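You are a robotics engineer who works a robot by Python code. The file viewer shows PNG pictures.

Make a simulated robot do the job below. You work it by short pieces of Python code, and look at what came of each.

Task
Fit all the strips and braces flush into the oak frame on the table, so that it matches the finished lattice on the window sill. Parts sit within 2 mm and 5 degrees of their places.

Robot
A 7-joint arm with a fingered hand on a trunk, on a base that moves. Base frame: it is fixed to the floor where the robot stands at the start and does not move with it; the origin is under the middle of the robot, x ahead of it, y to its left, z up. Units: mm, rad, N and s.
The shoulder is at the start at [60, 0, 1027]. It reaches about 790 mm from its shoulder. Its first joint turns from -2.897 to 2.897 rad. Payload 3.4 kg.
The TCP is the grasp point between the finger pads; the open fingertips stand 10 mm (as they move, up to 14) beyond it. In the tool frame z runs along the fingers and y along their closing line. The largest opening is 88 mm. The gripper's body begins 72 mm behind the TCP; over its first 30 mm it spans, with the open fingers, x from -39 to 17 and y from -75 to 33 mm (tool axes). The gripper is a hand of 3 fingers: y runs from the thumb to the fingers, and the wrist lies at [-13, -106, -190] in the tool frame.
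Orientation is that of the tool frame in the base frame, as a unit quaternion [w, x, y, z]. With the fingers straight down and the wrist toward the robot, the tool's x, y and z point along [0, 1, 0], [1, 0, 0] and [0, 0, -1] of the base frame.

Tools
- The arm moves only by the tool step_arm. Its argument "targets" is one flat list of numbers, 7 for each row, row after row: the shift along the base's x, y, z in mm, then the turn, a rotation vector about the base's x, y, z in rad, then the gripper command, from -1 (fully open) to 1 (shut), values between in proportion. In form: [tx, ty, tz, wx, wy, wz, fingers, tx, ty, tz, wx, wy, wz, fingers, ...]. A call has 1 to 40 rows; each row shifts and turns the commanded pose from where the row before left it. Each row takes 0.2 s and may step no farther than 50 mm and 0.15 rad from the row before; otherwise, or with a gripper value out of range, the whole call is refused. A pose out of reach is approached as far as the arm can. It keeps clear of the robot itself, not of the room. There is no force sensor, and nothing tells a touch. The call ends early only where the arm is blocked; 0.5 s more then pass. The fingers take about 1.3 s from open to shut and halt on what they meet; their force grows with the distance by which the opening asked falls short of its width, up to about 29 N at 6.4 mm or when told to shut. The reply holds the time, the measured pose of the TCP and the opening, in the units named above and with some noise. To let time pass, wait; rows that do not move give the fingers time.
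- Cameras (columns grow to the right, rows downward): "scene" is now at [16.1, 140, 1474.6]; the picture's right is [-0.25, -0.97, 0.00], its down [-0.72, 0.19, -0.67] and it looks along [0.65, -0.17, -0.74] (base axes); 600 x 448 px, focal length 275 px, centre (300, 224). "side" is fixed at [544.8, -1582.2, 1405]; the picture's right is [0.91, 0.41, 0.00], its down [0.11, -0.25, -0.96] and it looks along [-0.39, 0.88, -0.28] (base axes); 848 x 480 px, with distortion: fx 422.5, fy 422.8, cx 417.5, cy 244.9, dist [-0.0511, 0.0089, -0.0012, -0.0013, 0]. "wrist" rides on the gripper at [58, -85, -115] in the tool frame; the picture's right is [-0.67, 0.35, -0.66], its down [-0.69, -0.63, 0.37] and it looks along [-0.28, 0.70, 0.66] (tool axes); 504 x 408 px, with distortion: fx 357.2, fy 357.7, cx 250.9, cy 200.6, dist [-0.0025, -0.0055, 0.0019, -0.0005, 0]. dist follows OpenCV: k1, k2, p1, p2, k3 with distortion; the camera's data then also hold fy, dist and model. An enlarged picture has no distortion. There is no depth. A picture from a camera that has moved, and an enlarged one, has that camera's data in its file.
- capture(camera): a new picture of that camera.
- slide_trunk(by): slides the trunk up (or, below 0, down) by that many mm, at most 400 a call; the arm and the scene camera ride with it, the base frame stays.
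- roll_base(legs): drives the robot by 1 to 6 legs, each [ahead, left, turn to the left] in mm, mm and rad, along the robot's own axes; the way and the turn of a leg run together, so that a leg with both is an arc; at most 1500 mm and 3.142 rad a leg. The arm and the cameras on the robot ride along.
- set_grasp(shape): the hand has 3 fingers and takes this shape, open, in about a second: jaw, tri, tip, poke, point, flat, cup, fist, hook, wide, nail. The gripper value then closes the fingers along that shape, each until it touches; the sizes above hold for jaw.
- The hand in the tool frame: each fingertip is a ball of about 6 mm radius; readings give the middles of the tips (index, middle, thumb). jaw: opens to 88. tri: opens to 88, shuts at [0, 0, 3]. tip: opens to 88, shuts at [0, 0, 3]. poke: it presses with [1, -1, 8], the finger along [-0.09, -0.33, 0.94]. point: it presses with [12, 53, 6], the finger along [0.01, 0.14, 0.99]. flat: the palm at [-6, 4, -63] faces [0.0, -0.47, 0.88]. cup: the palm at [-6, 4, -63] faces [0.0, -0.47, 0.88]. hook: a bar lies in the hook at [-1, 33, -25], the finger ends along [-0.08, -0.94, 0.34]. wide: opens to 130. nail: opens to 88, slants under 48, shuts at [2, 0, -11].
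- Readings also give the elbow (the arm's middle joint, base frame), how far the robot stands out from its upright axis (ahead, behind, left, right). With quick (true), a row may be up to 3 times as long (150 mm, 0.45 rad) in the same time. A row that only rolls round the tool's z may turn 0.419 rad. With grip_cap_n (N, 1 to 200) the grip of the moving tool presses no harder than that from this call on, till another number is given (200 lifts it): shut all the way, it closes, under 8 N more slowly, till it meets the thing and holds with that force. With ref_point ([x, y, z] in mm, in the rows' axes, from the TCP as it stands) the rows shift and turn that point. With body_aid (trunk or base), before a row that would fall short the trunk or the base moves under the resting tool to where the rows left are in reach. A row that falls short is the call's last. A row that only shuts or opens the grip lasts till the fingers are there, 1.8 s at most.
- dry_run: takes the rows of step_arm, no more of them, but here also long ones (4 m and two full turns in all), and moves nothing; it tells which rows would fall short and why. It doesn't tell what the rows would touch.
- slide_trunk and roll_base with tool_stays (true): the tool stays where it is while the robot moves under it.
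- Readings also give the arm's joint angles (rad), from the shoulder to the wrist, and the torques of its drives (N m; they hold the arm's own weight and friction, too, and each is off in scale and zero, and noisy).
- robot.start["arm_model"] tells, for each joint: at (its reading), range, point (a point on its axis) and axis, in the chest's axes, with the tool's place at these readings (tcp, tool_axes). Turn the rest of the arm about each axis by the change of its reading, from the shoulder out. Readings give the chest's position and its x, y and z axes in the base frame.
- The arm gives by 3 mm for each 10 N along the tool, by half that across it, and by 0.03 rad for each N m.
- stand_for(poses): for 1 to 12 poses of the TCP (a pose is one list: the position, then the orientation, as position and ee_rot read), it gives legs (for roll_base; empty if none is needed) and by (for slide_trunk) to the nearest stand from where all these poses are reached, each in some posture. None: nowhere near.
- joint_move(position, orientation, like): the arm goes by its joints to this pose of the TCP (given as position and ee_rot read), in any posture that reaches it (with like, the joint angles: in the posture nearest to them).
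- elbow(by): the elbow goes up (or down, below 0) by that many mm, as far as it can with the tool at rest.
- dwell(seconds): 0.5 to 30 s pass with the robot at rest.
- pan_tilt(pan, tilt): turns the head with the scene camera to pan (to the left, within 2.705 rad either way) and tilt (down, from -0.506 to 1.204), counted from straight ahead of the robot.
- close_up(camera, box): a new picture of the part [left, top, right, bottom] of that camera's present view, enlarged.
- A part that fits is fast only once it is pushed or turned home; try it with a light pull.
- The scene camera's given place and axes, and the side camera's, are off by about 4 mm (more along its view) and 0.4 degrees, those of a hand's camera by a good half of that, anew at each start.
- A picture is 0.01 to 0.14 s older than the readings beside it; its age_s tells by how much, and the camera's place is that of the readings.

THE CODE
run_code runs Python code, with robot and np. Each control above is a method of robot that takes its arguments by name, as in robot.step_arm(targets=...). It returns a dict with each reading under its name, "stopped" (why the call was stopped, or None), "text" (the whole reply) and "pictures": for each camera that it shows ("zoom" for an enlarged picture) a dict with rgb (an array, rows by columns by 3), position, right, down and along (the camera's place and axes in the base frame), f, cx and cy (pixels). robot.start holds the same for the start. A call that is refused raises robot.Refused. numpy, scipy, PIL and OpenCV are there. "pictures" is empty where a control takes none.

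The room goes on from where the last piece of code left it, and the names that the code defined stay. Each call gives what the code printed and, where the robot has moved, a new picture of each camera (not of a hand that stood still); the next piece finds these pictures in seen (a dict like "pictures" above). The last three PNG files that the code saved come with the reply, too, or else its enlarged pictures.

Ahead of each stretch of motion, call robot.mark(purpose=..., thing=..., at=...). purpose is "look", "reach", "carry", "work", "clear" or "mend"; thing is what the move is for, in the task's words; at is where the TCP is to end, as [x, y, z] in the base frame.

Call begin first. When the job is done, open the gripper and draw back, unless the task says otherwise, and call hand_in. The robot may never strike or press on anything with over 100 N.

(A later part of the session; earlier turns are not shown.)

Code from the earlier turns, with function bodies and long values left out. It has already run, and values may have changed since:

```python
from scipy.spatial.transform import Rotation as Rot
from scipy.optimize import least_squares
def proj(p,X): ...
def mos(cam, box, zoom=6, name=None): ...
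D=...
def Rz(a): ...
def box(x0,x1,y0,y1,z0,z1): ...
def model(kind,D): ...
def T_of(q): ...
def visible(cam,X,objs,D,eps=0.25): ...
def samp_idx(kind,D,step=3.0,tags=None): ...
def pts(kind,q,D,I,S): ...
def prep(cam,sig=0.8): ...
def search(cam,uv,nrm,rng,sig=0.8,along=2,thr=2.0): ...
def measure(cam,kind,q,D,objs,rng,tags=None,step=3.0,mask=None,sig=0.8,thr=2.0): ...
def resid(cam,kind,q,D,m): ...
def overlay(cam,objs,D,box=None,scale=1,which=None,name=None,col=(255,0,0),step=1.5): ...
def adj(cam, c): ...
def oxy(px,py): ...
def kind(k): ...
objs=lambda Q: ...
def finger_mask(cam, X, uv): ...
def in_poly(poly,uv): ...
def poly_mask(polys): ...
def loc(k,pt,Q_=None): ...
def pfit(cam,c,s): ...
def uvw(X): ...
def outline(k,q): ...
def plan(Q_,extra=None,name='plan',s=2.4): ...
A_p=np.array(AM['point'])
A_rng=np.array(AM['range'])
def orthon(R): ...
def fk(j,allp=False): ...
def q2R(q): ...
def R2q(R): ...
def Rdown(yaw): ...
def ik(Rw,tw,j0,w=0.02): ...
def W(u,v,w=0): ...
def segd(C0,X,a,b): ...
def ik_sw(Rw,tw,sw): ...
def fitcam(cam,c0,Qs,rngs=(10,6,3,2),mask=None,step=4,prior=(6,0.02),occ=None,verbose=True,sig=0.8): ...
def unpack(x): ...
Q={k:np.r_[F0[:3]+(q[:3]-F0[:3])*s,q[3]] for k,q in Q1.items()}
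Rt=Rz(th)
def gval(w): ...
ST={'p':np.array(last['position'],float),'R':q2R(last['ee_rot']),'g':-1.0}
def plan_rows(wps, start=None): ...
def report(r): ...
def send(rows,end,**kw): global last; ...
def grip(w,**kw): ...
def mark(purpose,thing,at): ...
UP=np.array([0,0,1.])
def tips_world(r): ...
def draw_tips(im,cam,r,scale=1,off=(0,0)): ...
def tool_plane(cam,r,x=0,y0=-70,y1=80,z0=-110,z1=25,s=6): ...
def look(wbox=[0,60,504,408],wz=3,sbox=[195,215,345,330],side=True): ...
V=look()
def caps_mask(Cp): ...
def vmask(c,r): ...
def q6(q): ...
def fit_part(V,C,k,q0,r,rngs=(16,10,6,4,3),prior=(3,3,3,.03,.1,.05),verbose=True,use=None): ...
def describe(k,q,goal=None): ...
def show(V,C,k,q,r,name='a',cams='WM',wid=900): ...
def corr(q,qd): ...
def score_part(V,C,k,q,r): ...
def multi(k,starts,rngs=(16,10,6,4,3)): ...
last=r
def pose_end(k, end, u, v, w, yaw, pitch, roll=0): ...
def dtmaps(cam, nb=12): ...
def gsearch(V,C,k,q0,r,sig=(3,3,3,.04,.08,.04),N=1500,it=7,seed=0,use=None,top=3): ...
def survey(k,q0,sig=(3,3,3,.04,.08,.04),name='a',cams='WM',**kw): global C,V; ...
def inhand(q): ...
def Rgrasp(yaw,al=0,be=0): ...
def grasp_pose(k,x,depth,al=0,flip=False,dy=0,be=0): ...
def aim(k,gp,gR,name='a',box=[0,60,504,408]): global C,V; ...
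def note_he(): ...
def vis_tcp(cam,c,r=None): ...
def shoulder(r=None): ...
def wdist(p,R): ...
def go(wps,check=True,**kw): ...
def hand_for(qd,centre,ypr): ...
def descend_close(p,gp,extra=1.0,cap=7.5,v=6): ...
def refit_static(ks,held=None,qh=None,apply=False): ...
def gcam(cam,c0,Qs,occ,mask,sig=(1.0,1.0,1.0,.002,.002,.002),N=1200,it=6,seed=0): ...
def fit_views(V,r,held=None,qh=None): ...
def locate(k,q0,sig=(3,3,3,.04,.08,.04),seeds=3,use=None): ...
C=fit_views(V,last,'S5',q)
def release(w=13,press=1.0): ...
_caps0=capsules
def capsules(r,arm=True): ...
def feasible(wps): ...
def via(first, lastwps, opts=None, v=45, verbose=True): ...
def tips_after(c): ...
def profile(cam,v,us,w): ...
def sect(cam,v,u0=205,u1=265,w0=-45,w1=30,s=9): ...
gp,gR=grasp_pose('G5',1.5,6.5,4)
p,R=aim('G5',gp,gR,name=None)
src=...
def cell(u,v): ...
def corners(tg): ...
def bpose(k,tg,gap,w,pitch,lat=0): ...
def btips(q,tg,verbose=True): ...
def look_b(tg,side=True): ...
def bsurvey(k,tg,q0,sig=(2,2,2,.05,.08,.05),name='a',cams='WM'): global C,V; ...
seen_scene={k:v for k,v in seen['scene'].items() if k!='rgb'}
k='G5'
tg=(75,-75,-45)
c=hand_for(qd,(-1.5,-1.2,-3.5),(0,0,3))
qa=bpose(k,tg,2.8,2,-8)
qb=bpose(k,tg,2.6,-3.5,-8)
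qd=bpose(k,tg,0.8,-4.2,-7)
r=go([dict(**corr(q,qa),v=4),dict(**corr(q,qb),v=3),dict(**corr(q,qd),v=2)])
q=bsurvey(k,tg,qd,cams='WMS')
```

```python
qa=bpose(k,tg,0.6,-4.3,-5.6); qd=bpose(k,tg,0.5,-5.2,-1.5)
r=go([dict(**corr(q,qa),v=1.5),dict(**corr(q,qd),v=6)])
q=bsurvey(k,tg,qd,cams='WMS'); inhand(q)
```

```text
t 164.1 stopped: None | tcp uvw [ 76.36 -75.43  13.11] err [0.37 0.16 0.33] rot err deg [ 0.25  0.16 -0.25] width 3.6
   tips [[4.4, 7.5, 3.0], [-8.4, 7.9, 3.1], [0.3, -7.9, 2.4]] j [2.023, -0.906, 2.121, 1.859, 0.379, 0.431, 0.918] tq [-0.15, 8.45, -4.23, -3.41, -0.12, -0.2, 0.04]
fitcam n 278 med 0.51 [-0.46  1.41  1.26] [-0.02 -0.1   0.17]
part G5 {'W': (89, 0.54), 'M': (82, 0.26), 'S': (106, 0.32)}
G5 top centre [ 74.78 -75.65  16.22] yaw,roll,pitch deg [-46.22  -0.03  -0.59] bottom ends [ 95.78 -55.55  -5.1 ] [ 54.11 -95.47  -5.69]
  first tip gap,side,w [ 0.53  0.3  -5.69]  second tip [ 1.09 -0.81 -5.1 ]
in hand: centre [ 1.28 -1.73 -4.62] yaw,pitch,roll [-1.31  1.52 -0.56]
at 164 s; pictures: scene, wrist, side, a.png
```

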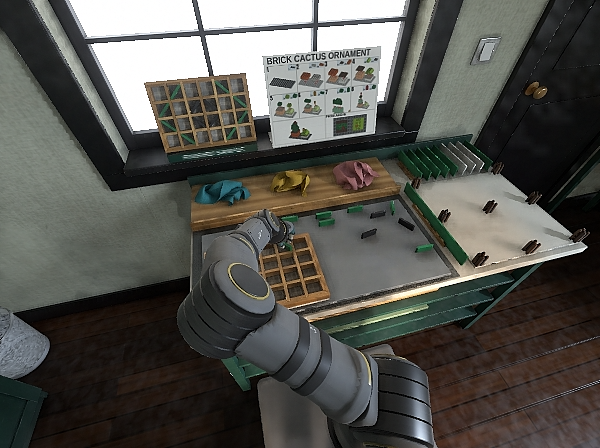

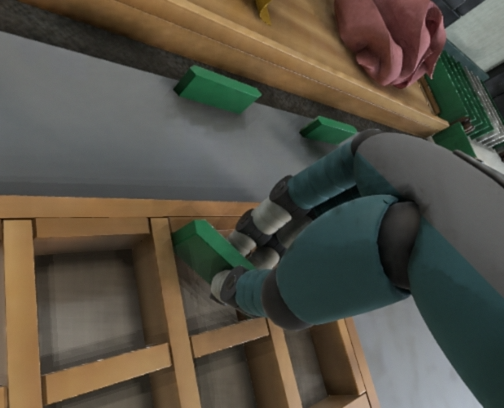

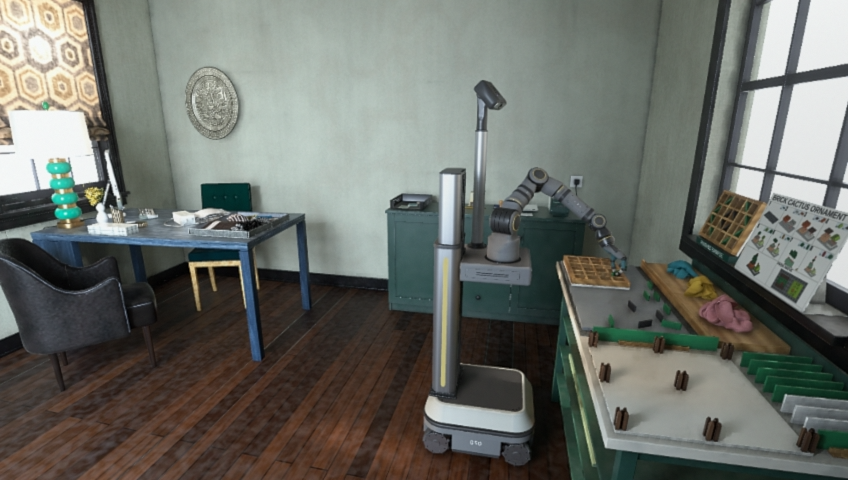

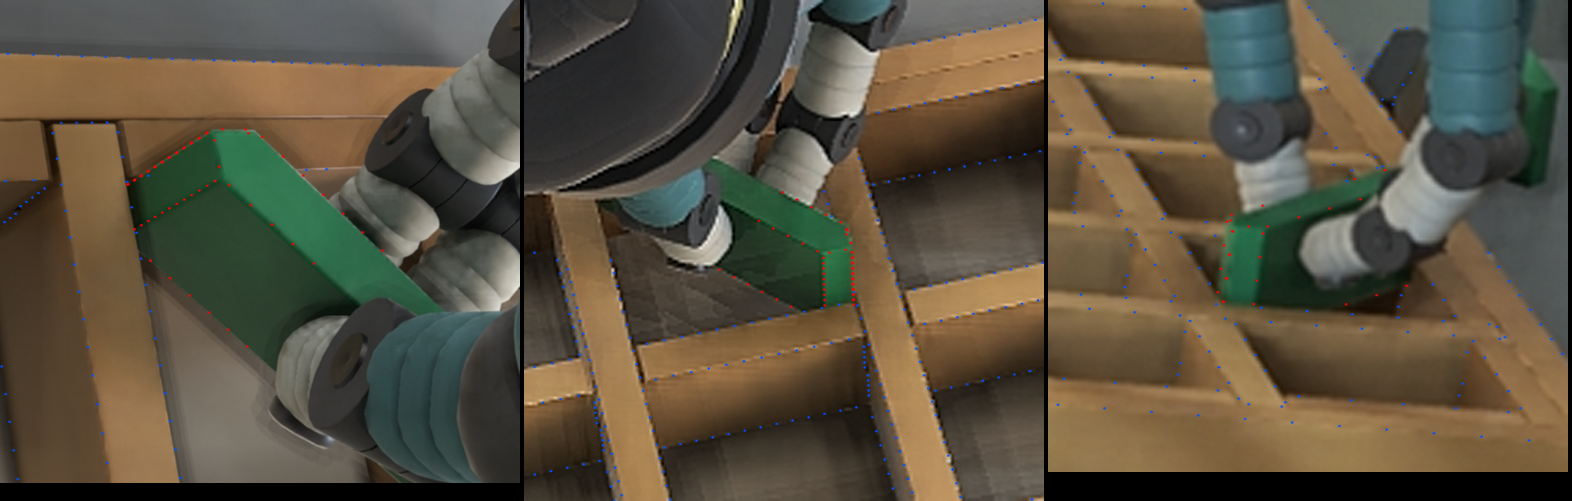

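```python
def seat(k,tg,q,top=7.5,w=12.5):
    A,B,d=corners(tg); g0=(np.linalg.norm(B-A)-D['LB'])/2
    qd=bpose(k,tg,g0,top-D['HB'],0); c=corr(q,qd); mark('carry',THING[k[0]],c['p'])
    rows,end=plan_rows([dict(**c,v=4)]); g=gval(w); end['g']=g
    r=send(np.vstack([rows,[0,0,0,0,0,0,1.0],[0,0,0,0,0,0,g]]),end)
    return bsurvey(k,tg,bpose(k,tg,g0,2-D['HB'],0),sig=(.7,.7,3.5,.02,.03,.03),cams='WM')
THING={'G':'green brace','K':'black brace'}
q=seat(k,tg,q)
```

```text
t 165.9 stopped: None | tcp uvw [ 74.96 -74.74   4.81] err [-1.18  0.32  0.76] rot err deg [ 0.09 -0.11 -0.38] width 9.8
   tips [[4.9, 11.9, 3.7], [-8.7, 11.0, 2.4], [-0.3, -12.8, 3.2]] j [2.032, -0.923, 2.14, 1.859, 0.382, 0.408, 0.908] tq [-0.57, 9.12, -4.53, -3.07, -0.15, -0.23, 0.07]
fitcam n 272 med 0.49 [0.12 1.03 1.32] [-0.05 -0.26  0.14]
part G5 {'W': (33, 0.25), 'M': (29, 0.39), 'S': (26, 0.24)}
G5 top centre [ 74.58 -75.11  -0.21] yaw,roll,pitch deg [-44.82   0.66   0.12] bottom ends [ 94.71 -54.51 -21.89] [ 54.03 -95.44 -21.77]
  first tip gap,side,w [  0.49   0.37 -21.77]  second tip [  1.12   0.68 -21.89]
at 166 s; pictures: scene, wrist, side, a.png
```

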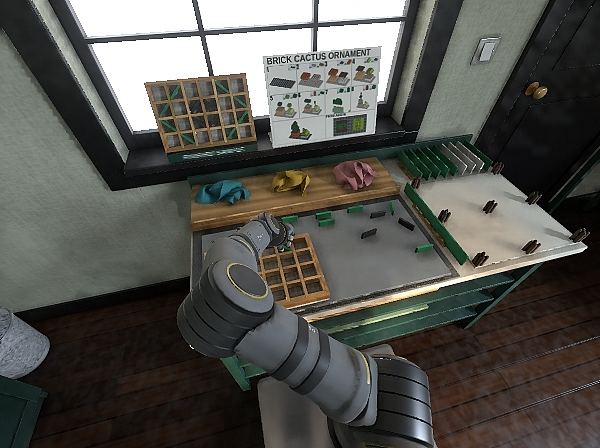

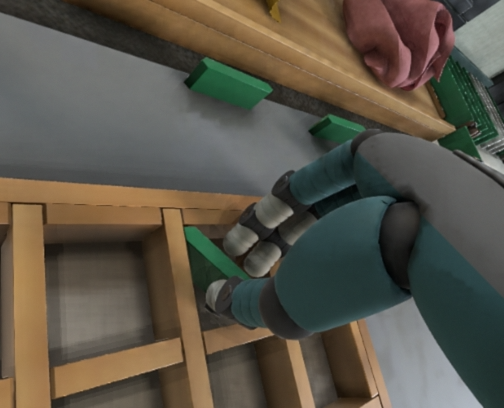

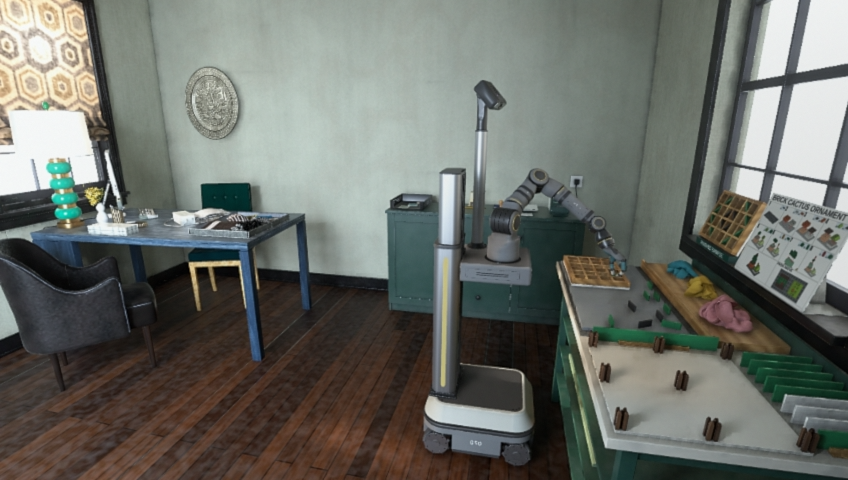

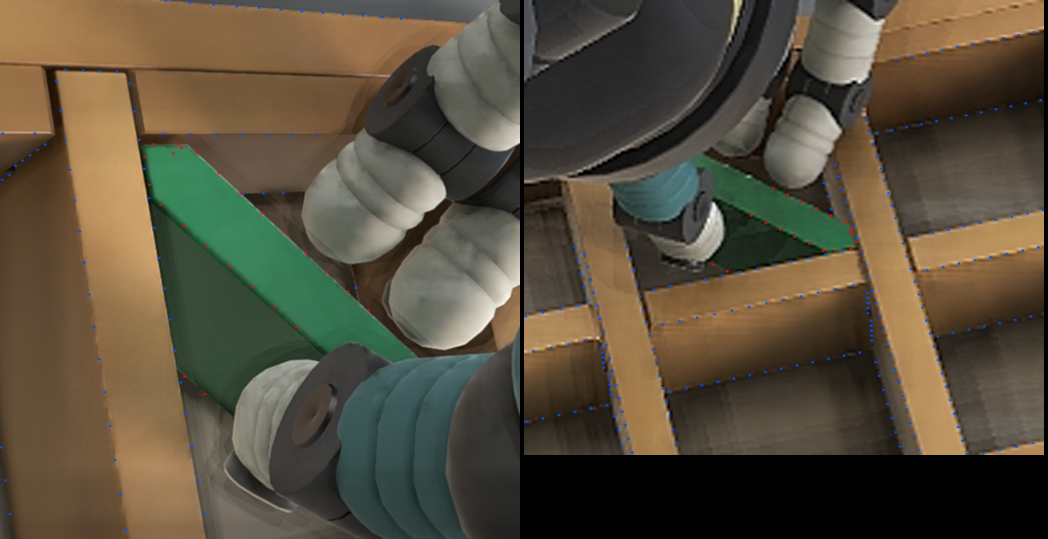

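```python
src=r'''
def placed(k,q):
    Q[k]=np.r_[q[:2],Q['F'][2]-0.12,q[3]]
def reach_brace(k,x=1.5,depth=6.5,al=4,dy=0,w=None,refit=True,name=None,out=38,flip=False):
    global gp,gR,p,R
    gp,gR=grasp_pose(k,x,depth,al,dy=dy,flip=flip); mark('reach',THING[k[0]],gp)
    first=[dict(p=ST['p']+UP*out,v=22,r=22)]; lastw=[dict(p=gp+UP*58,R=gR,g=None if w is None else gval(w),v=45,r=36),dict(p=gp+UP*18+Rt@[0.3,1.0,0],v=20)]
    far=np.linalg.norm(gp-ST['p'])>170
    wps=via(first,lastw) if (far or not feasible(first+lastw)[0]) else first+lastw
    go(wps); p,R=aim(k,gp,gR,name=name); note_he()
def fetch(k,tg,cap=5.5,centre=(-0.5,-1.6,-4.3),ypr=(0,0,1),extra=0.8,cams='WMS'):
    if p is not None:
        r=descend_close(p,gp,extra=extra,cap=cap)
    assert 0.3<last['width']<8.5, 'no hold'
    qd=bpose(k,tg,2.8,4.5,-8); c=hand_for(qd,centre,ypr); mark('carry',THING[k[0]],c['p'])
    first=[dict(p=ST['p']+UP*54,v=18,r=20)]; lastw=[dict(p=c['p']+UP*14,R=c['R'],v=42,r=14),dict(p=c['p'],v=10)]
    far=np.linalg.norm(c['p']-ST['p'])>170
    wps=via(first,lastw,opts=[(f,al,du) for du in(0,35,70) for al in(-8,0,-16) for f in(0.5,0.7,0.3)]) if (far or not feasible(first+lastw)[0]) else first+lastw
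    go(wps); q=bsurvey(k,tg,qd,sig=(3,3,3,.07,.1,.05),cams=cams); inhand(q); return q
def tip_in(k,tg,q):
    qa=bpose(k,tg,2.8,2,-8); qb=bpose(k,tg,2.6,-3.5,-8); qd=bpose(k,tg,0.7,-4.2,-8)
    go([dict(**corr(q,qa),v=4),dict(**corr(q,qb),v=3),dict(**corr(q,qd),v=2)]); return bsurvey(k,tg,qd,cams='WMS')
def level_in(k,tg,q):
    w1=min(btips(q,tg,False)[0,2],-3.8); pit=np.degrees(q[5])
    qa=bpose(k,tg,0.6,w1,min(pit,-6)); qd=bpose(k,tg,0.5,-5.2,-1.5)
    go([dict(**corr(q,qa),v=2),dict(**corr(q,qd),v=6)]); return bsurvey(k,tg,qd,cams='WMS')
def insert(k,tg,q,top=7.5):
    o=btips(q,tg,False)
    if o[0,2]>-1.5:
        q=tip_in(k,tg,q); o=btips(q,tg,False)
        if o[0,2]>-2: print('FIRST TIP NOT IN'); return q,False
    if o[1,2]>-1.5:
        q=level_in(k,tg,q); o=btips(q,tg,False)
        if o[:,2].max()>-1.8: print('SECOND TIP NOT IN'); return q,False
    q=seat(k,tg,q,top=top); o=btips(q,tg,False); ok=o[:,2].max()<-20.6
    if ok: placed(k,q)
    print('SEATED' if ok else 'NOT SEATED'); return q,ok
def report(r):
    p=np.array(r['position']);R=q2R(r['ee_rot'])
    print('t %.1f'%r['time_s'],r['stopped'] or '','tcp',uvw(p).round(1),'err',((p-ST['p'])@Rt).round(1),'w',r['width'],'j',np.round(r['joint angles'],1).tolist())
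'''
open('lib12.py','w').write(src); exec(src)
placed('G5',q)
k='G4'; tg=(-75,75,-45)
reach_brace(k,al=6,depth=6.3)
assert np.abs((p-gp)[:2]).max()<4
q=fetch(k,tg)
```

```text
via 0.5 -12 0
t 169.7  tcp [ 151.9 -237.7    7.1] err [-1.5 -2.1  0.1] w 10.0 j [2.6, -1.1, 2.1, 1.7, 2.0, 0.8, -1.5]
fitcam n 257 med 0.18 [-0.24  1.06  0.11] [-0.16 -0.13  0.11]
vision tcp - grasp (uvw) [-0.8  -1.27 17.6 ] rot [ 0.13  0.1  -0.13]
t 172.0  tcp [ 155.2 -236.6  -10.1] err [ 1.  -2.3  1.3] w 2.1 j [2.6, -1.2, 2.1, 1.7, 2.0, 0.8, -1.5]
via 0.3 0 0
t 176.0  tcp [-75.2  72.4  27.6] err [-1.3 -1.4  1.8] w 1.9 j [1.6, -0.5, 2.4, 2.1, 2.5, -0.7, -0.9]
fitcam n 419 med 0.44 [-1.39 -0.36 -0.19] [-0.2   0.06  0.02]
part G4 {'W': (97, 0.43), 'S': (112, 0.42)}
G4 top centre [-78.35  71.64  28.67] yaw,roll,pitch deg [-46.1    2.3   -9.14] bottom ends [-55.96  94.4   11.93] [-97.01  54.89   2.77]
  first tip gap,side,w [-0.27  1.18  2.77]  second tip [ 2.94  0.39 11.93]
in hand: centre [-1.74 -1.26 -3.53] yaw,pitch,roll [-0.49 -1.22  3.34]
at 176 s; pictures: scene, wrist, side, a.png
```

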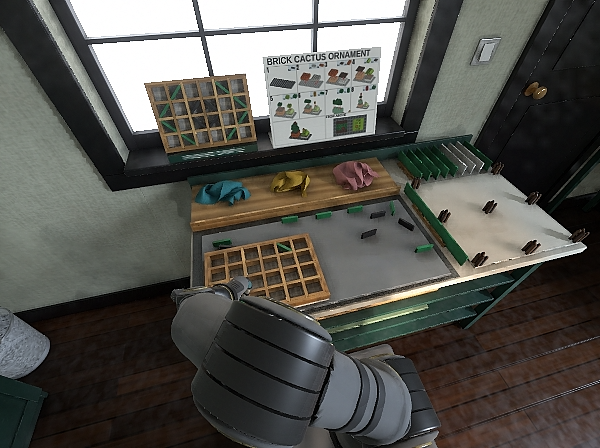

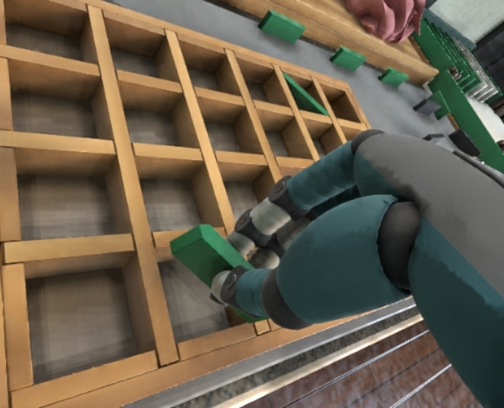

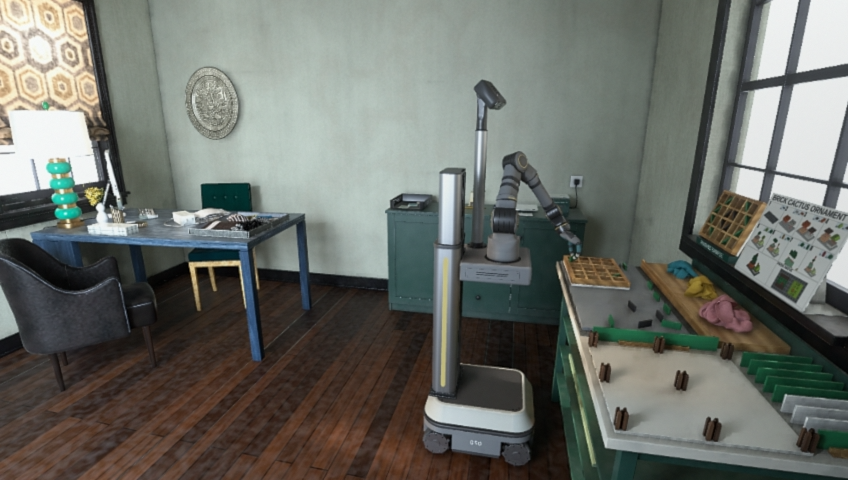

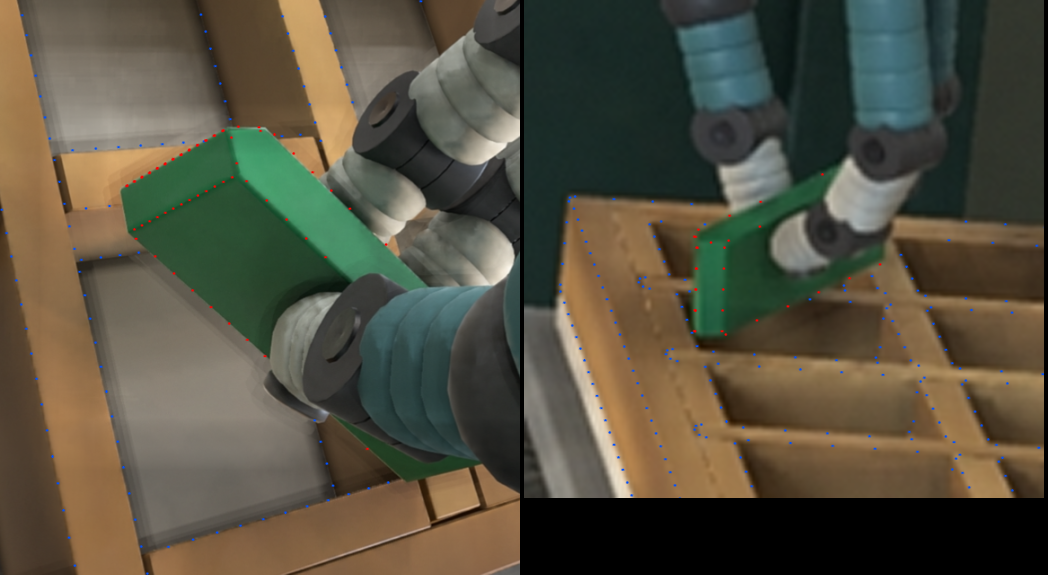

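```python
def capsules(r,arm=True):
    Cp=_caps0(r,arm)
    Cp[6]=(Cp[6][0],Cp[6][1],7.6); Cp[7]=(Cp[7][0],Cp[7][1],8.0)
    if arm:
        for i,rad in zip(range(-6,0),(70,44,54,42,37,50)): Cp[i]=(Cp[i][0],Cp[i][1],rad)
    return Cp
q=locate(k,q,(1,1,1,.02,.03,.02)); btips(q,tg); show(V,C,k,q,last,'b','W',wid=520)
q,ok=insert(k,tg,q)
```

```text
part G4 {'W': (101, 0.39), 'S': (113, 0.37)}
G4 top centre [-78.33  71.65  28.73] yaw,roll,pitch deg [-45.96   2.26  -9.1 ] bottom ends [-55.99  94.44  11.97] [-96.95  54.83   2.84]
  first tip gap,side,w [-0.27  1.1   2.84]  second tip [ 2.93  0.44 11.97]
t 177.7  tcp [-72.9  74.2  18.8] err [-0.1 -0.6  0.6] w 1.9 j [1.6, -0.6, 2.4, 2.1, 2.5, -0.7, -0.9]
fitcam n 388 med 0.44 [-0.26  0.26 -0.49] [-0.24  0.01 -0.07]
part G4 {'W': (98, 0.35), 'M': (1, 0.67), 'S': (97, 0.45)}
G4 top centre [-75.78  73.02  20.29] yaw,roll,pitch deg [-45.87   0.48  -7.65] bottom ends [-53.32  95.06   2.71] [-94.37  55.24  -4.98]
  first tip gap,side,w [ 1.84 -0.44 -4.98]  second tip [ 0.61 -1.01  2.71]
t 180.1  tcp [-72.3  75.9  14.7] err [ 0.4 -0.2 -0.1] w 2.0 j [1.7, -0.6, 2.5, 2.0, 2.6, -0.8, -1.0]
fitcam n 355 med 0.53 [-0.88  1.21  0.08] [-0.36  0.02 -0.08]
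part G4 {'W': (94, 0.44), 'S': (99, 0.44)}
G4 top centre [-75.69  74.76  17.31] yaw,roll,pitch deg [-45.99  -0.51  -1.06] bottom ends [-54.53  94.94  -3.77] [-96.02  54.86  -4.83]
  first tip gap,side,w [ 0.4   0.46 -4.83]  second tip [ 1.55 -0.23 -3.77]
t 182.2  tcp [-71.8  76.2   5.1] err [ 0.1 -0.4  0.2] w 9.0 j [1.7, -0.6, 2.5, 2.0, 2.6, -0.7, -1.0]
fitcam n 328 med 0.70 [-0.28 -1.12 -0.48] [-0.49  0.04 -0.17]
part G4 {'W': (31, 0.21), 'S': (28, 0.19)}
G4 top centre [-74.35  74.99  -0.19] yaw,roll,pitch deg [-44.08   1.89   0.5 ] bottom ends [-54.93  96.08 -22.04] [-95.07  54.63 -21.54]
  first tip gap,side,w [  0.91  -0.38 -21.54]  second tip [  1.02   0.85 -22.04]
SEATED
at 182 s; pictures: scene, wrist, side, b.png, a.png
```

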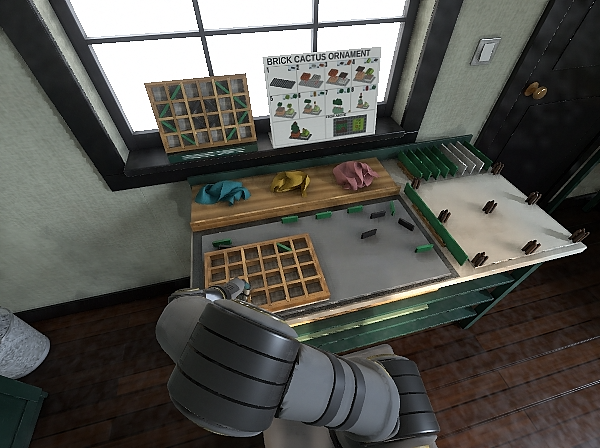

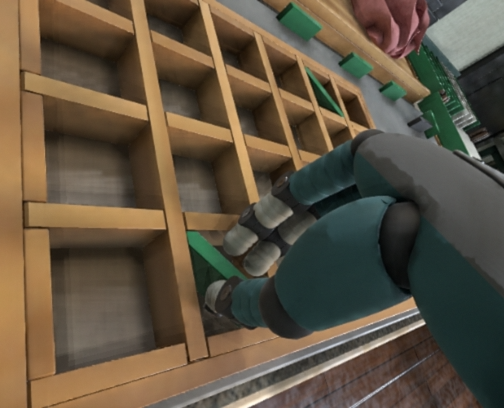

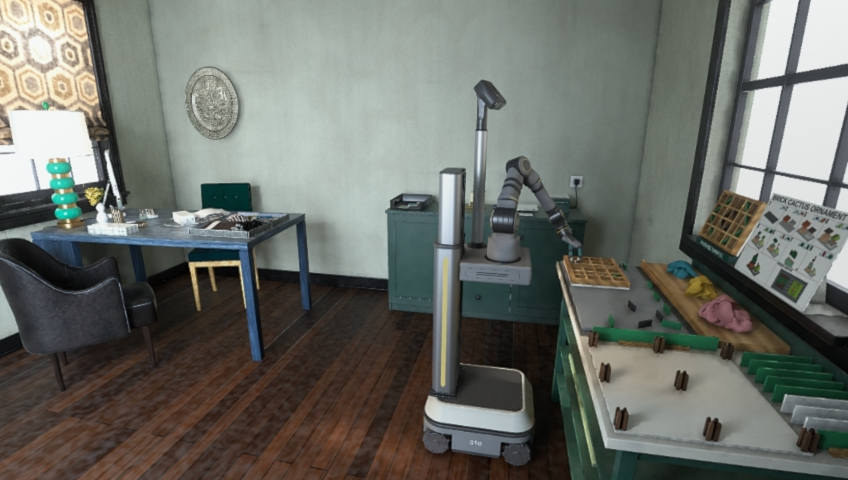

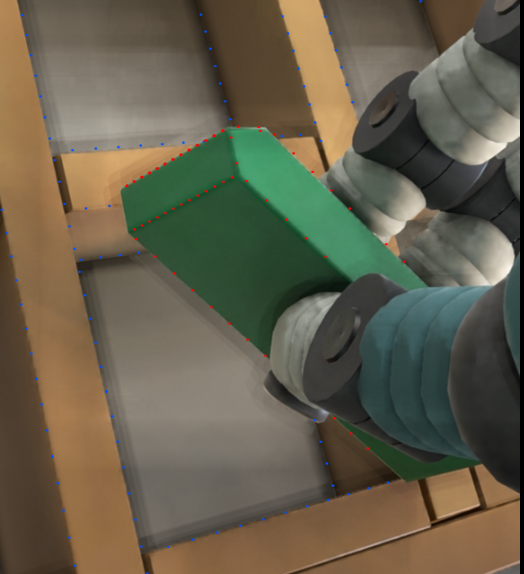

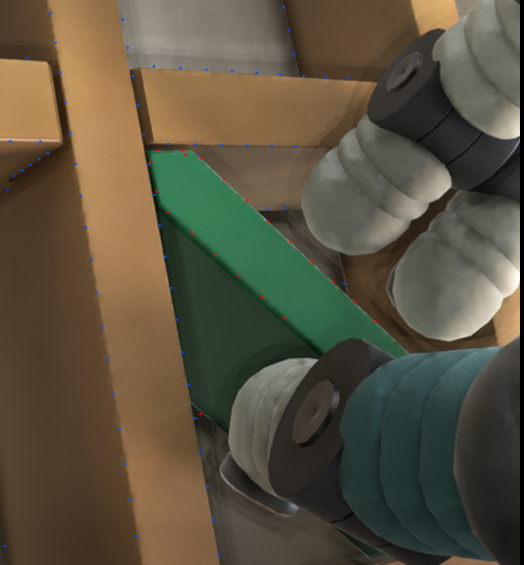

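```python
k='G3'; tg=(-25,125,-45)
reach_brace(k,al=5,depth=6.5)
assert np.abs((p-gp)[:2]).max()<4
q=fetch(k,tg)
```

```text
Traceback (most recent call last):
  File "code95", line 3, in <module>
    reach_brace(k,al=5,depth=6.5)
    ~~~~~~~~~~~^^^^^^^^^^^^^^^^^^
RuntimeError: no path: would fall short: row 6, 7, 8 (row 6: joint 3, 5 at its end (1 is at the shoulder); short by 7.0 mm and 0.017
at 182 s; pictures: scene, wrist, side
```

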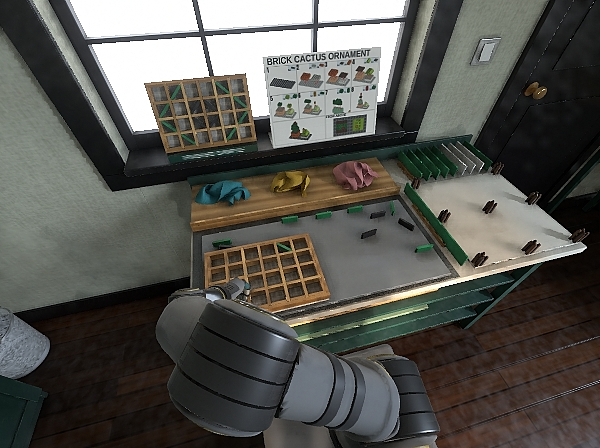

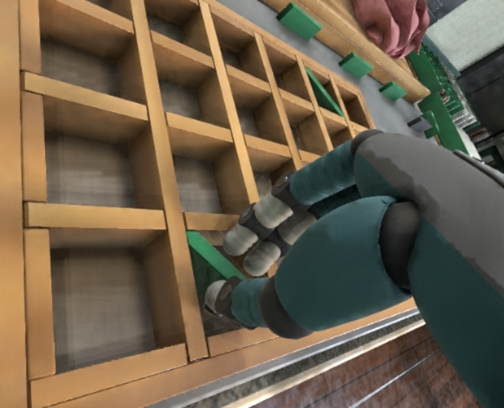

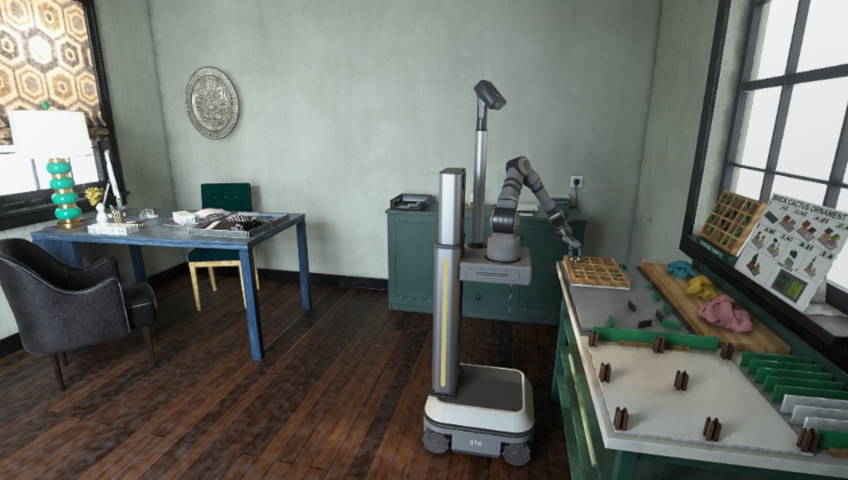

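```python
src=r'''
def chestT(r=None):
    r=r or last; return orthon(np.array(r['chest axes']).T),np.array(r['chest position'])
def ikw(p,R,j0,w=0.02):
    Rc,tc=chestT(); return ik(Rc.T@R,Rc.T@(p-tc),np.array(j0,float),w)
def jpath(pA,RA,pB,RB,like,n=5,wmin=42):
    Rc,tc=chestT(); ja,ea,_=ikw(pA,RA,last['joint angles']); jb,eb,_=ikw(pB,RB,like); out=[]
    for s in np.linspace(0,1,n+2)[1:-1]:
        R_,t_=fk(ja+(jb-ja)*s); P=Rc@t_+tc; P[2]=max(P[2],Q['F'][2]+wmin)
        out.append(dict(p=P,R=Rc@R_,v=45,r=60))
    return out,ja,jb
'''
open('lib13.py','w').write(src); exec(src)
first=[dict(p=ST['p']+UP*42,v=22,r=22)]; lastw=[dict(p=gp+UP*58,R=gR,v=45,r=36),dict(p=gp+UP*18+Rt@[0.3,1.0,0],v=20)]
for like in ([2.6,-1.1,2.1,1.6,2.0,0.8,-1.5],[2.75,-0.9,2.35,1.5,2.0,0.6,-1.6],[2.4,-1.3,1.9,1.5,2.0,0.9,-1.3]):
    mid,ja,jb=jpath(first[0]['p'],ST['R'],lastw[0]['p'],gR,like)
    print(ja,jb,[uvw(m['p']).round(0).tolist() for m in mid]); print(feasible(first+mid+lastw))
```

```text
[ 1.68 -0.5   2.5   2.02  2.59 -0.85 -1.11] [ 2.68 -1.14  2.01  1.46  1.79  0.81 -1.2 ] [[32.0, 54.0, 56.0], [117.0, 13.0, 71.0], [177.0, -41.0, 82.0], [210.0, -102.0, 82.0], [214.0, -168.0, 70.0]]
(True, 'every row is in reach')
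[ 1.68 -0.5   2.5   2.02  2.59 -0.85 -1.11] [ 2.77 -1.01  2.2   1.46  1.64  0.68 -1.23] [[28.0, 58.0, 58.0], [111.0, 20.0, 73.0], [171.0, -31.0, 82.0], [205.0, -93.0, 81.0], [212.0, -162.0, 69.0]]
(True, 'every row is in reach')
[ 1.68 -0.5   2.5   2.02  2.59 -0.85 -1.11] [ 2.62 -1.28  1.84  1.46  1.93  0.94 -1.16] [[36.0, 49.0, 53.0], [123.0, 2.0, 68.0], [184.0, -54.0, 82.0], [215.0, -114.0, 84.0], [217.0, -176.0, 72.0]]
(True, 'every row is in reach')
at 182 s; pictures: scene, wrist, side
```

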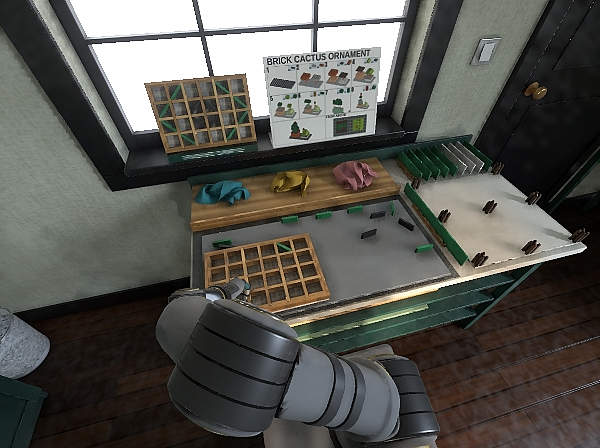

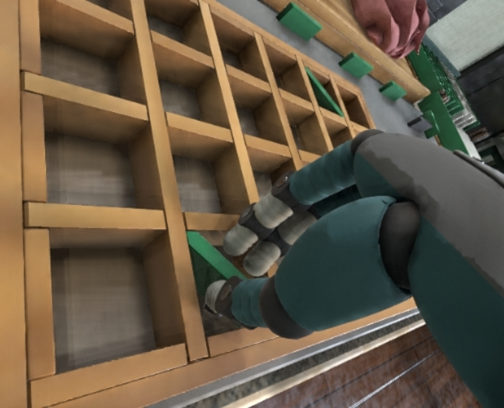

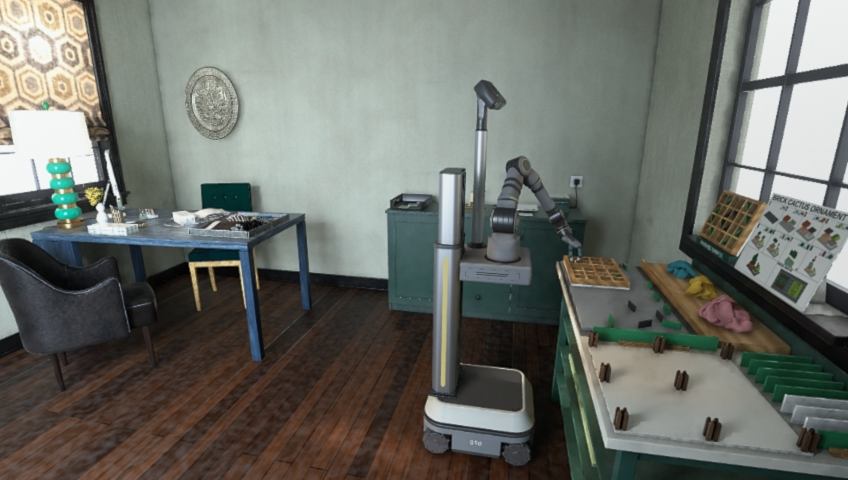

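```python
src=r'''
def ik_pref(p,R,sw=0.95):
    Rc,tc=chestT(); Rw=Rc.T@R; tw=Rc.T@(p-tc)
    Wc=tw+Rw@np.array([-13,-106,-190.]); S=A_p[1]; n=(Wc-S)/np.linalg.norm(Wc-S)
    up=np.array([0,0,1.])-n*n[2]; up/=np.linalg.norm(up); lf=np.cross(up,n); e=np.cos(sw)*up+np.sin(sw)*lf
    lo=A_rng[:,0]+0.05; hi=A_rng[:,1]-0.05; lo[5]=0.02; lo[2]=0.5; hi[1]=0; lo[4]=-1.2; best=None
    for j0 in ([2.5,-1.1,2.0,1.7,2.0,0.9,-1.5],[1.9,-1.2,2.0,1.5,0.4,1.0,1.2]):
        def f(j):
            R_,t,P=fk(j,True); E=P[3]-S; E-=n*(E@n)
            return np.r_[(t-tw)/100,Rot.from_matrix(R_@Rw.T).as_rotvec()*2,(E/np.linalg.norm(E)-e)*0.05]
        r=least_squares(f,j0,bounds=(lo,hi))
        if best is None or r.cost<best.cost-1e-7: best=r
    return best.x
_via0=via
def via(first,lastwps,opts=None,v=45,verbose=True):
    A=first[-1];B=lastwps[0]; RA=[w['R'] for w in first if w.get('R') is not None]; RA=RA[-1] if RA else ST['R']
    for sw in (1.0,0.8,1.2):
        like=ik_pref(B['p'],B['R'],sw); mid,ja,jb=jpath(A['p'],RA,B['p'],B['R'],like,wmin=44)
        U=np.array([uvw(m['p']) for m in mid]); tilt=max(np.degrees(np.arccos(-m['R'][2,2])) for m in mid)
        # keep to a low, direct arc: only the joints' turn of the hand and their sideways bow are used
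        for i,m in enumerate(mid):
            m['p'][2]=min(m['p'][2],max(A['p'][2],B['p'][2])+28); m['v']=v; m['g']=B.get('g')
        if U[:,0].max()>225 or tilt>32: print('skip',U[:,0].max(),tilt); continue
        ok,t=feasible(first+mid+lastwps)
        if ok:
            print('joint arc',sw,jb.round(1),'tilt %.0f'%tilt); return first+mid+lastwps
    return _via0(first,lastwps,opts,v,verbose)
'''
open('lib14.py','w').write(src); exec(src)
mid,ja,jb=jpath(first[0]['p'],ST['R'],lastw[0]['p'],gR,[2.6,-1.1,2.1,1.6,2.0,0.8,-1.5])
print([round(float(np.degrees(np.arccos(-m['R'][2,2])))) for m in mid])
mark('reach','green brace',gp)
go(first+mid+lastw); p,R=aim(k,gp,gR,name=None); note_he()
assert np.abs((p-gp)[:2]).max()<4
q=fetch(k,tg)
```

```text
[11, 18, 21, 20, 15]
t 186.3  tcp [ 188.6 -238.2    9. ] err [-0.8 -2.5  2.2] w 9.0 j [2.7, -1.2, 2.1, 1.5, 1.8, 0.7, -1.3]
fitcam n 213 med 0.34 [-0.81  0.32  0.14] [-0.19 -0.14  0.05]
vision tcp - grasp (uvw) [ 1.18 -2.03 20.61] rot [ 0.02  0.06 -0.44]
t 188.5  tcp [ 188.4 -235.9  -14.1] err [ 0.1 -2.2  0.5] w 0.7 j [2.7, -1.2, 2.1, 1.4, 1.9, 0.7, -1.3]
joint arc 1.0 [ 1.3 -1.1  1.9  1.8  0.5  0.8  1.4] tilt 14
t 192.6  tcp [-27.8 123.3  25.8] err [-4.1 -0.6  0. ] w 1.3 j [1.3, -1.2, 1.8, 1.8, 0.7, 0.8, 1.2]
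fitcam n 470 med 0.59 [0.29 2.29 1.89] [ 0.01 -0.15  0.08]
part G3 {'W': (86, 0.41), 'M': (100, 0.15), 'S': (113, 0.4)}
G3 top centre [-31.18 120.78  27.55] yaw,roll,pitch deg [-43.18  -0.1  -14.99] bottom ends [ -8.25 145.15  14.13] [-46.4  104.51  -0.79]
  first tip gap,side,w [-0.35  0.78 -0.79]  second tip [ 3.74  2.28 14.13]
in hand: centre [-2.2  -1.58 -3.74] yaw,pitch,roll [ 1.63 -7.05  1.16]
at 193 s; pictures: scene, wrist, side, a.png
```

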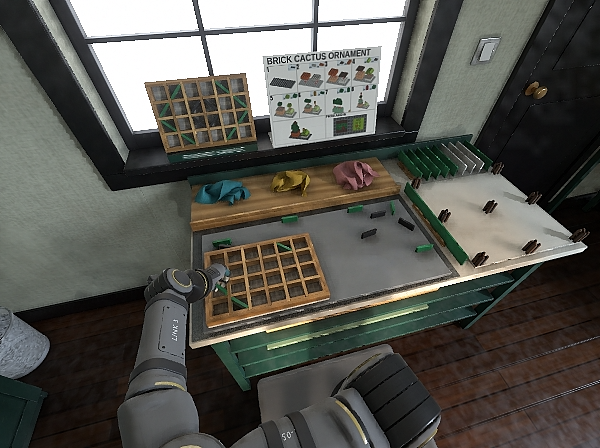

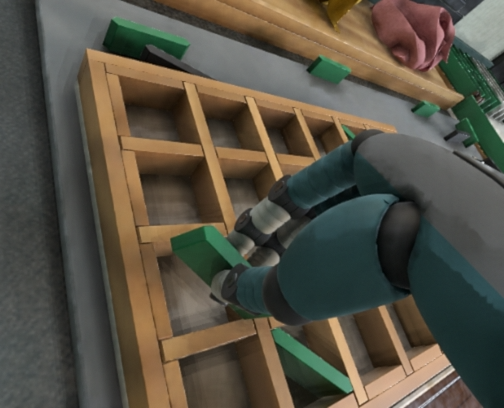

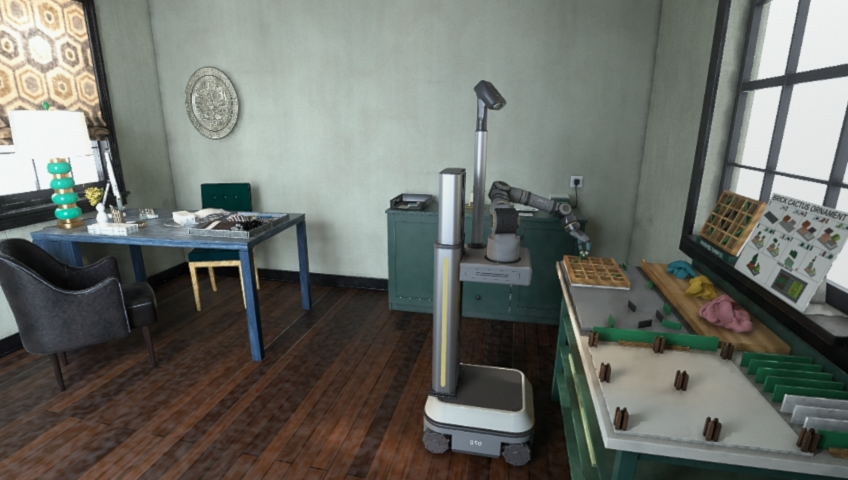

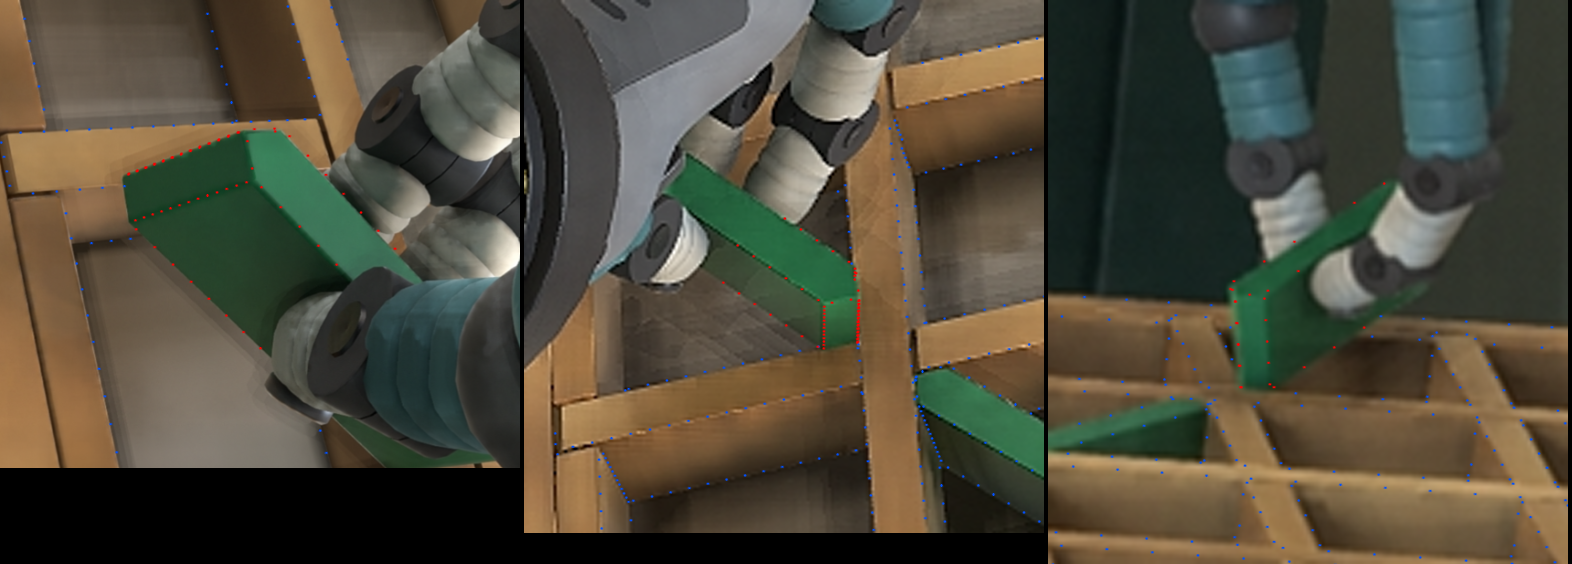

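```python
print(last['joint torques'],last['fingertips'])
qa=bpose(k,tg,2.8,2.5,-9)
go([dict(**corr(q,qa),v=5)]); q=bsurvey(k,tg,qa,sig=(2,2,2,.05,.08,.08),cams='WMS'); inhand(q)
o=btips(q,tg,False)
if o[0,2]>0.3: q,ok=insert(k,tg,q)
```

```text
[-0.26, 9.23, -5.75, -1.55, -0.22, -0.22, 0.06] [[6.3, 8.1, 3.0], [-9.5, 8.6, 3.1], [-0.1, -8.7, 2.6]]
t 194.9  tcp [-18.1 125.3  27.1] err [ 0.4 -1.5  1.3] w 0.8 j [1.4, -1.2, 1.9, 1.7, 0.6, 0.9, 1.3]
fitcam n 456 med 0.57 [-1.03  0.09  0.41] [-0.21 -0.06  0.01]
part G3 {'W': (96, 0.34), 'M': (126, 0.32), 'S': (115, 0.51)}
G3 top centre [-22.26 123.38  28.17] yaw,roll,pitch deg [-47.85  -0.17  -8.38] bottom ends [  1.28 144.59  10.98] [-41.04 106.29   2.58]
  first tip gap,side,w [ 4.7  -1.75  2.58]  second tip [-2.61 -4.86 10.98]
in hand: centre [-2.37 -1.68 -3.73] yaw,pitch,roll [-1.59 -6.34  0.52]
t 196.9  tcp [-23.1 124.7  20. ] err [ 0.5 -1.8  1.2] w 0.2 j [1.4, -1.2, 1.9, 1.7, 0.6, 0.9, 1.2]
fitcam n 419 med 0.56 [-0.1   1.52  1.3 ] [ 0.02 -0.11  0.1 ]
part G3 {'W': (98, 0.36), 'M': (109, 0.25), 'S': (98, 0.45)}
G3 top centre [-27.33 122.91  20.82] yaw,roll,pitch deg [-45.25  -1.75  -8.06] bottom ends [ -4.43 144.68   3.47] [-45.   104.46  -4.62]
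  first tip gap,side,w [ 0.61 -0.24 -4.62]  second tip [ 1.36 -0.76  3.47]
t 199.9  tcp [-22.2 127.8  17.1] err [-0.3 -0.3  2.5] w 0.1 j [1.5, -1.2, 1.9, 1.6, 0.6, 1.0, 1.2]
fitcam n 400 med 0.70 [-1.83 -0.55  1.45] [-0.44  0.07  0.12]
part G3 {'W': (101, 0.57), 'M': (123, 0.25), 'S': (113, 0.35)}
G3 top centre [-25.38 124.09  18.54] yaw,roll,pitch deg [-45.84   3.06  -2.84] bottom ends [ -4.75 145.74  -1.59] [-46.09 105.59  -4.45]
  first tip gap,side,w [ 0.63  1.33 -4.45]  second tip [ 0.84  0.22 -1.59]
SECOND TIP NOT IN
at 200 s; pictures: scene, wrist, side, a.png
```

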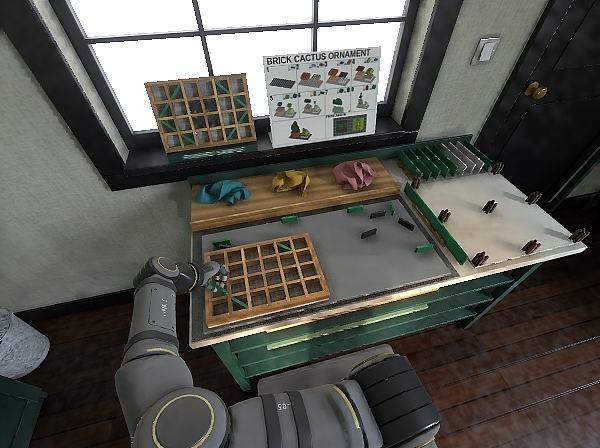

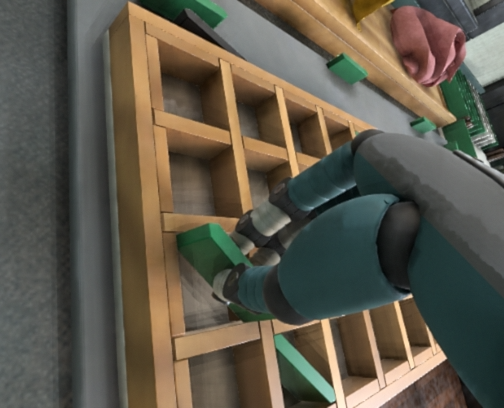

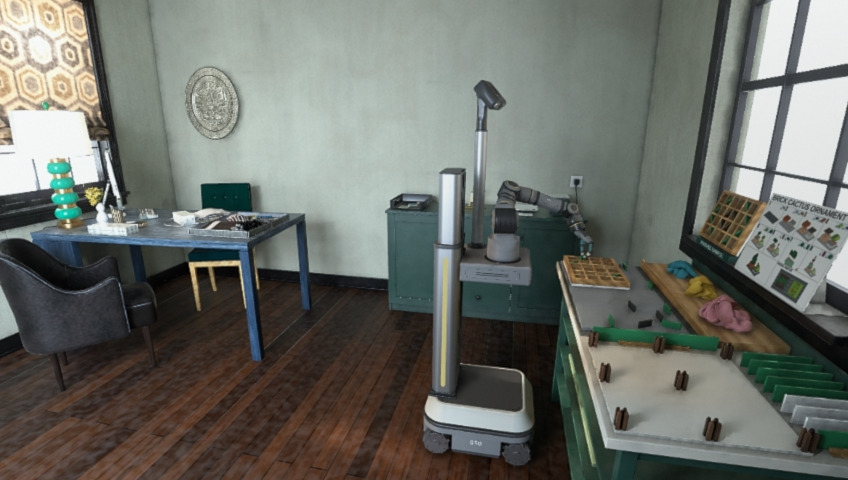

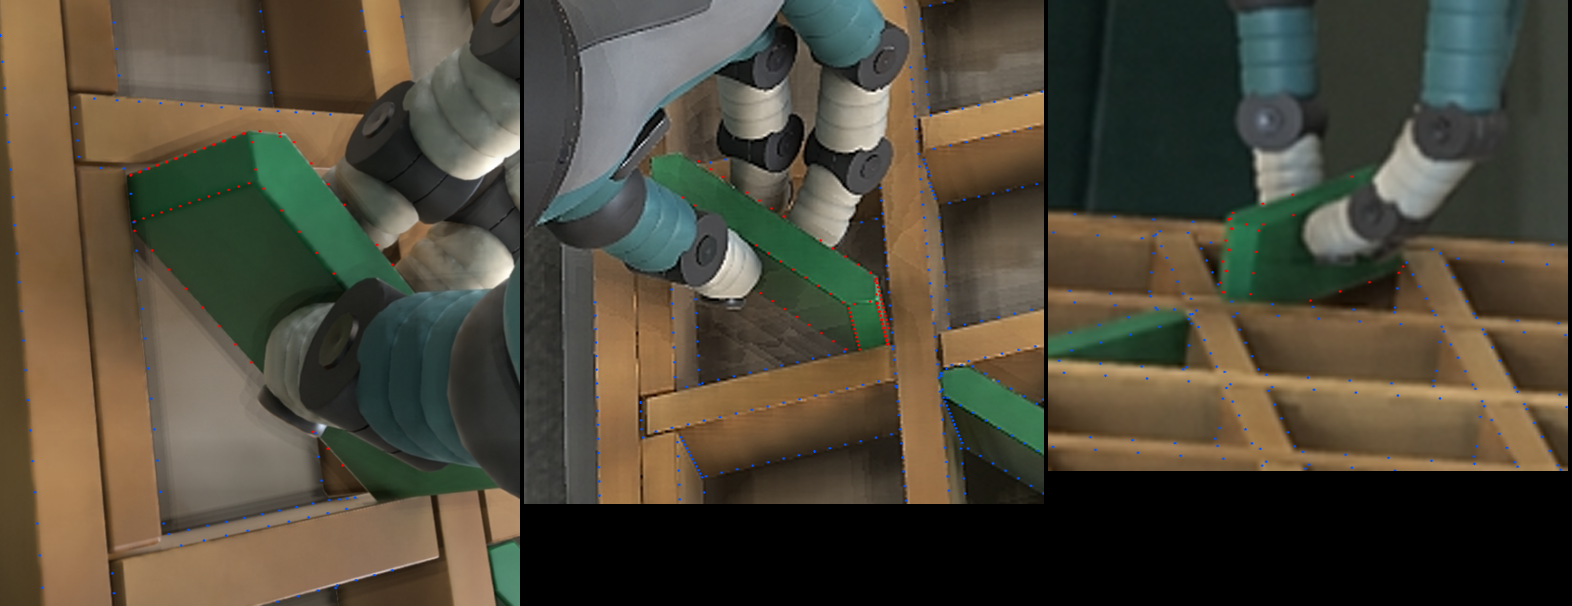

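```python
qd=bpose(k,tg,0.8,-7.5,-0.5)
go([dict(**corr(q,qd),v=4)]); q=bsurvey(k,tg,qd,cams='WMS')
if btips(q,tg,False)[:,2].max()<-3.5: q,ok=insert(k,tg,q)
```

```text
t 201.5  tcp [-20.8 127.9  10.2] err [ 0.5 -1.1  0. ] w 0.1 j [1.5, -1.2, 2.0, 1.6, 0.5, 1.0, 1.2]
fitcam n 359 med 0.57 [-0.7   1.43  0.32] [-0.37  0.04  0.12]
part G3 {'W': (74, 0.5), 'M': (126, 0.32), 'S': (74, 0.45)}
G3 top centre [-23.76 124.85  12.94] yaw,roll,pitch deg [-44.86   0.59   0.04] bottom ends [ -3.57 145.44  -8.69] [-44.28 104.54  -8.65]
  first tip gap,side,w [ 1.18 -0.69 -8.65]  second tip [ 0.22 -0.83 -8.69]
t 203.5  tcp [-21.  128.3   5.4] err [ 1.4 -1.   0.7] w 14.1 j [1.5, -1.2, 2.0, 1.6, 0.5, 1.0, 1.2]
fitcam n 292 med 0.68 [-1.43 -0.27  1.15] [-0.32 -0.01  0.17]
part G3 {'W': (33, 0.88), 'M': (85, 0.25), 'S': (31, 0.37)}
G3 top centre [-24.43 125.15  -0.16] yaw,roll,pitch deg [-44.49   0.86  -0.2 ] bottom ends [ -4.39 146.01 -21.67] [-44.82 104.85 -21.88]
  first tip gap,side,w [  1.01  -0.09 -21.88]  second tip [  0.39   0.15 -21.67]
SEATED
at 203 s; pictures: scene, wrist, side, a.png
```

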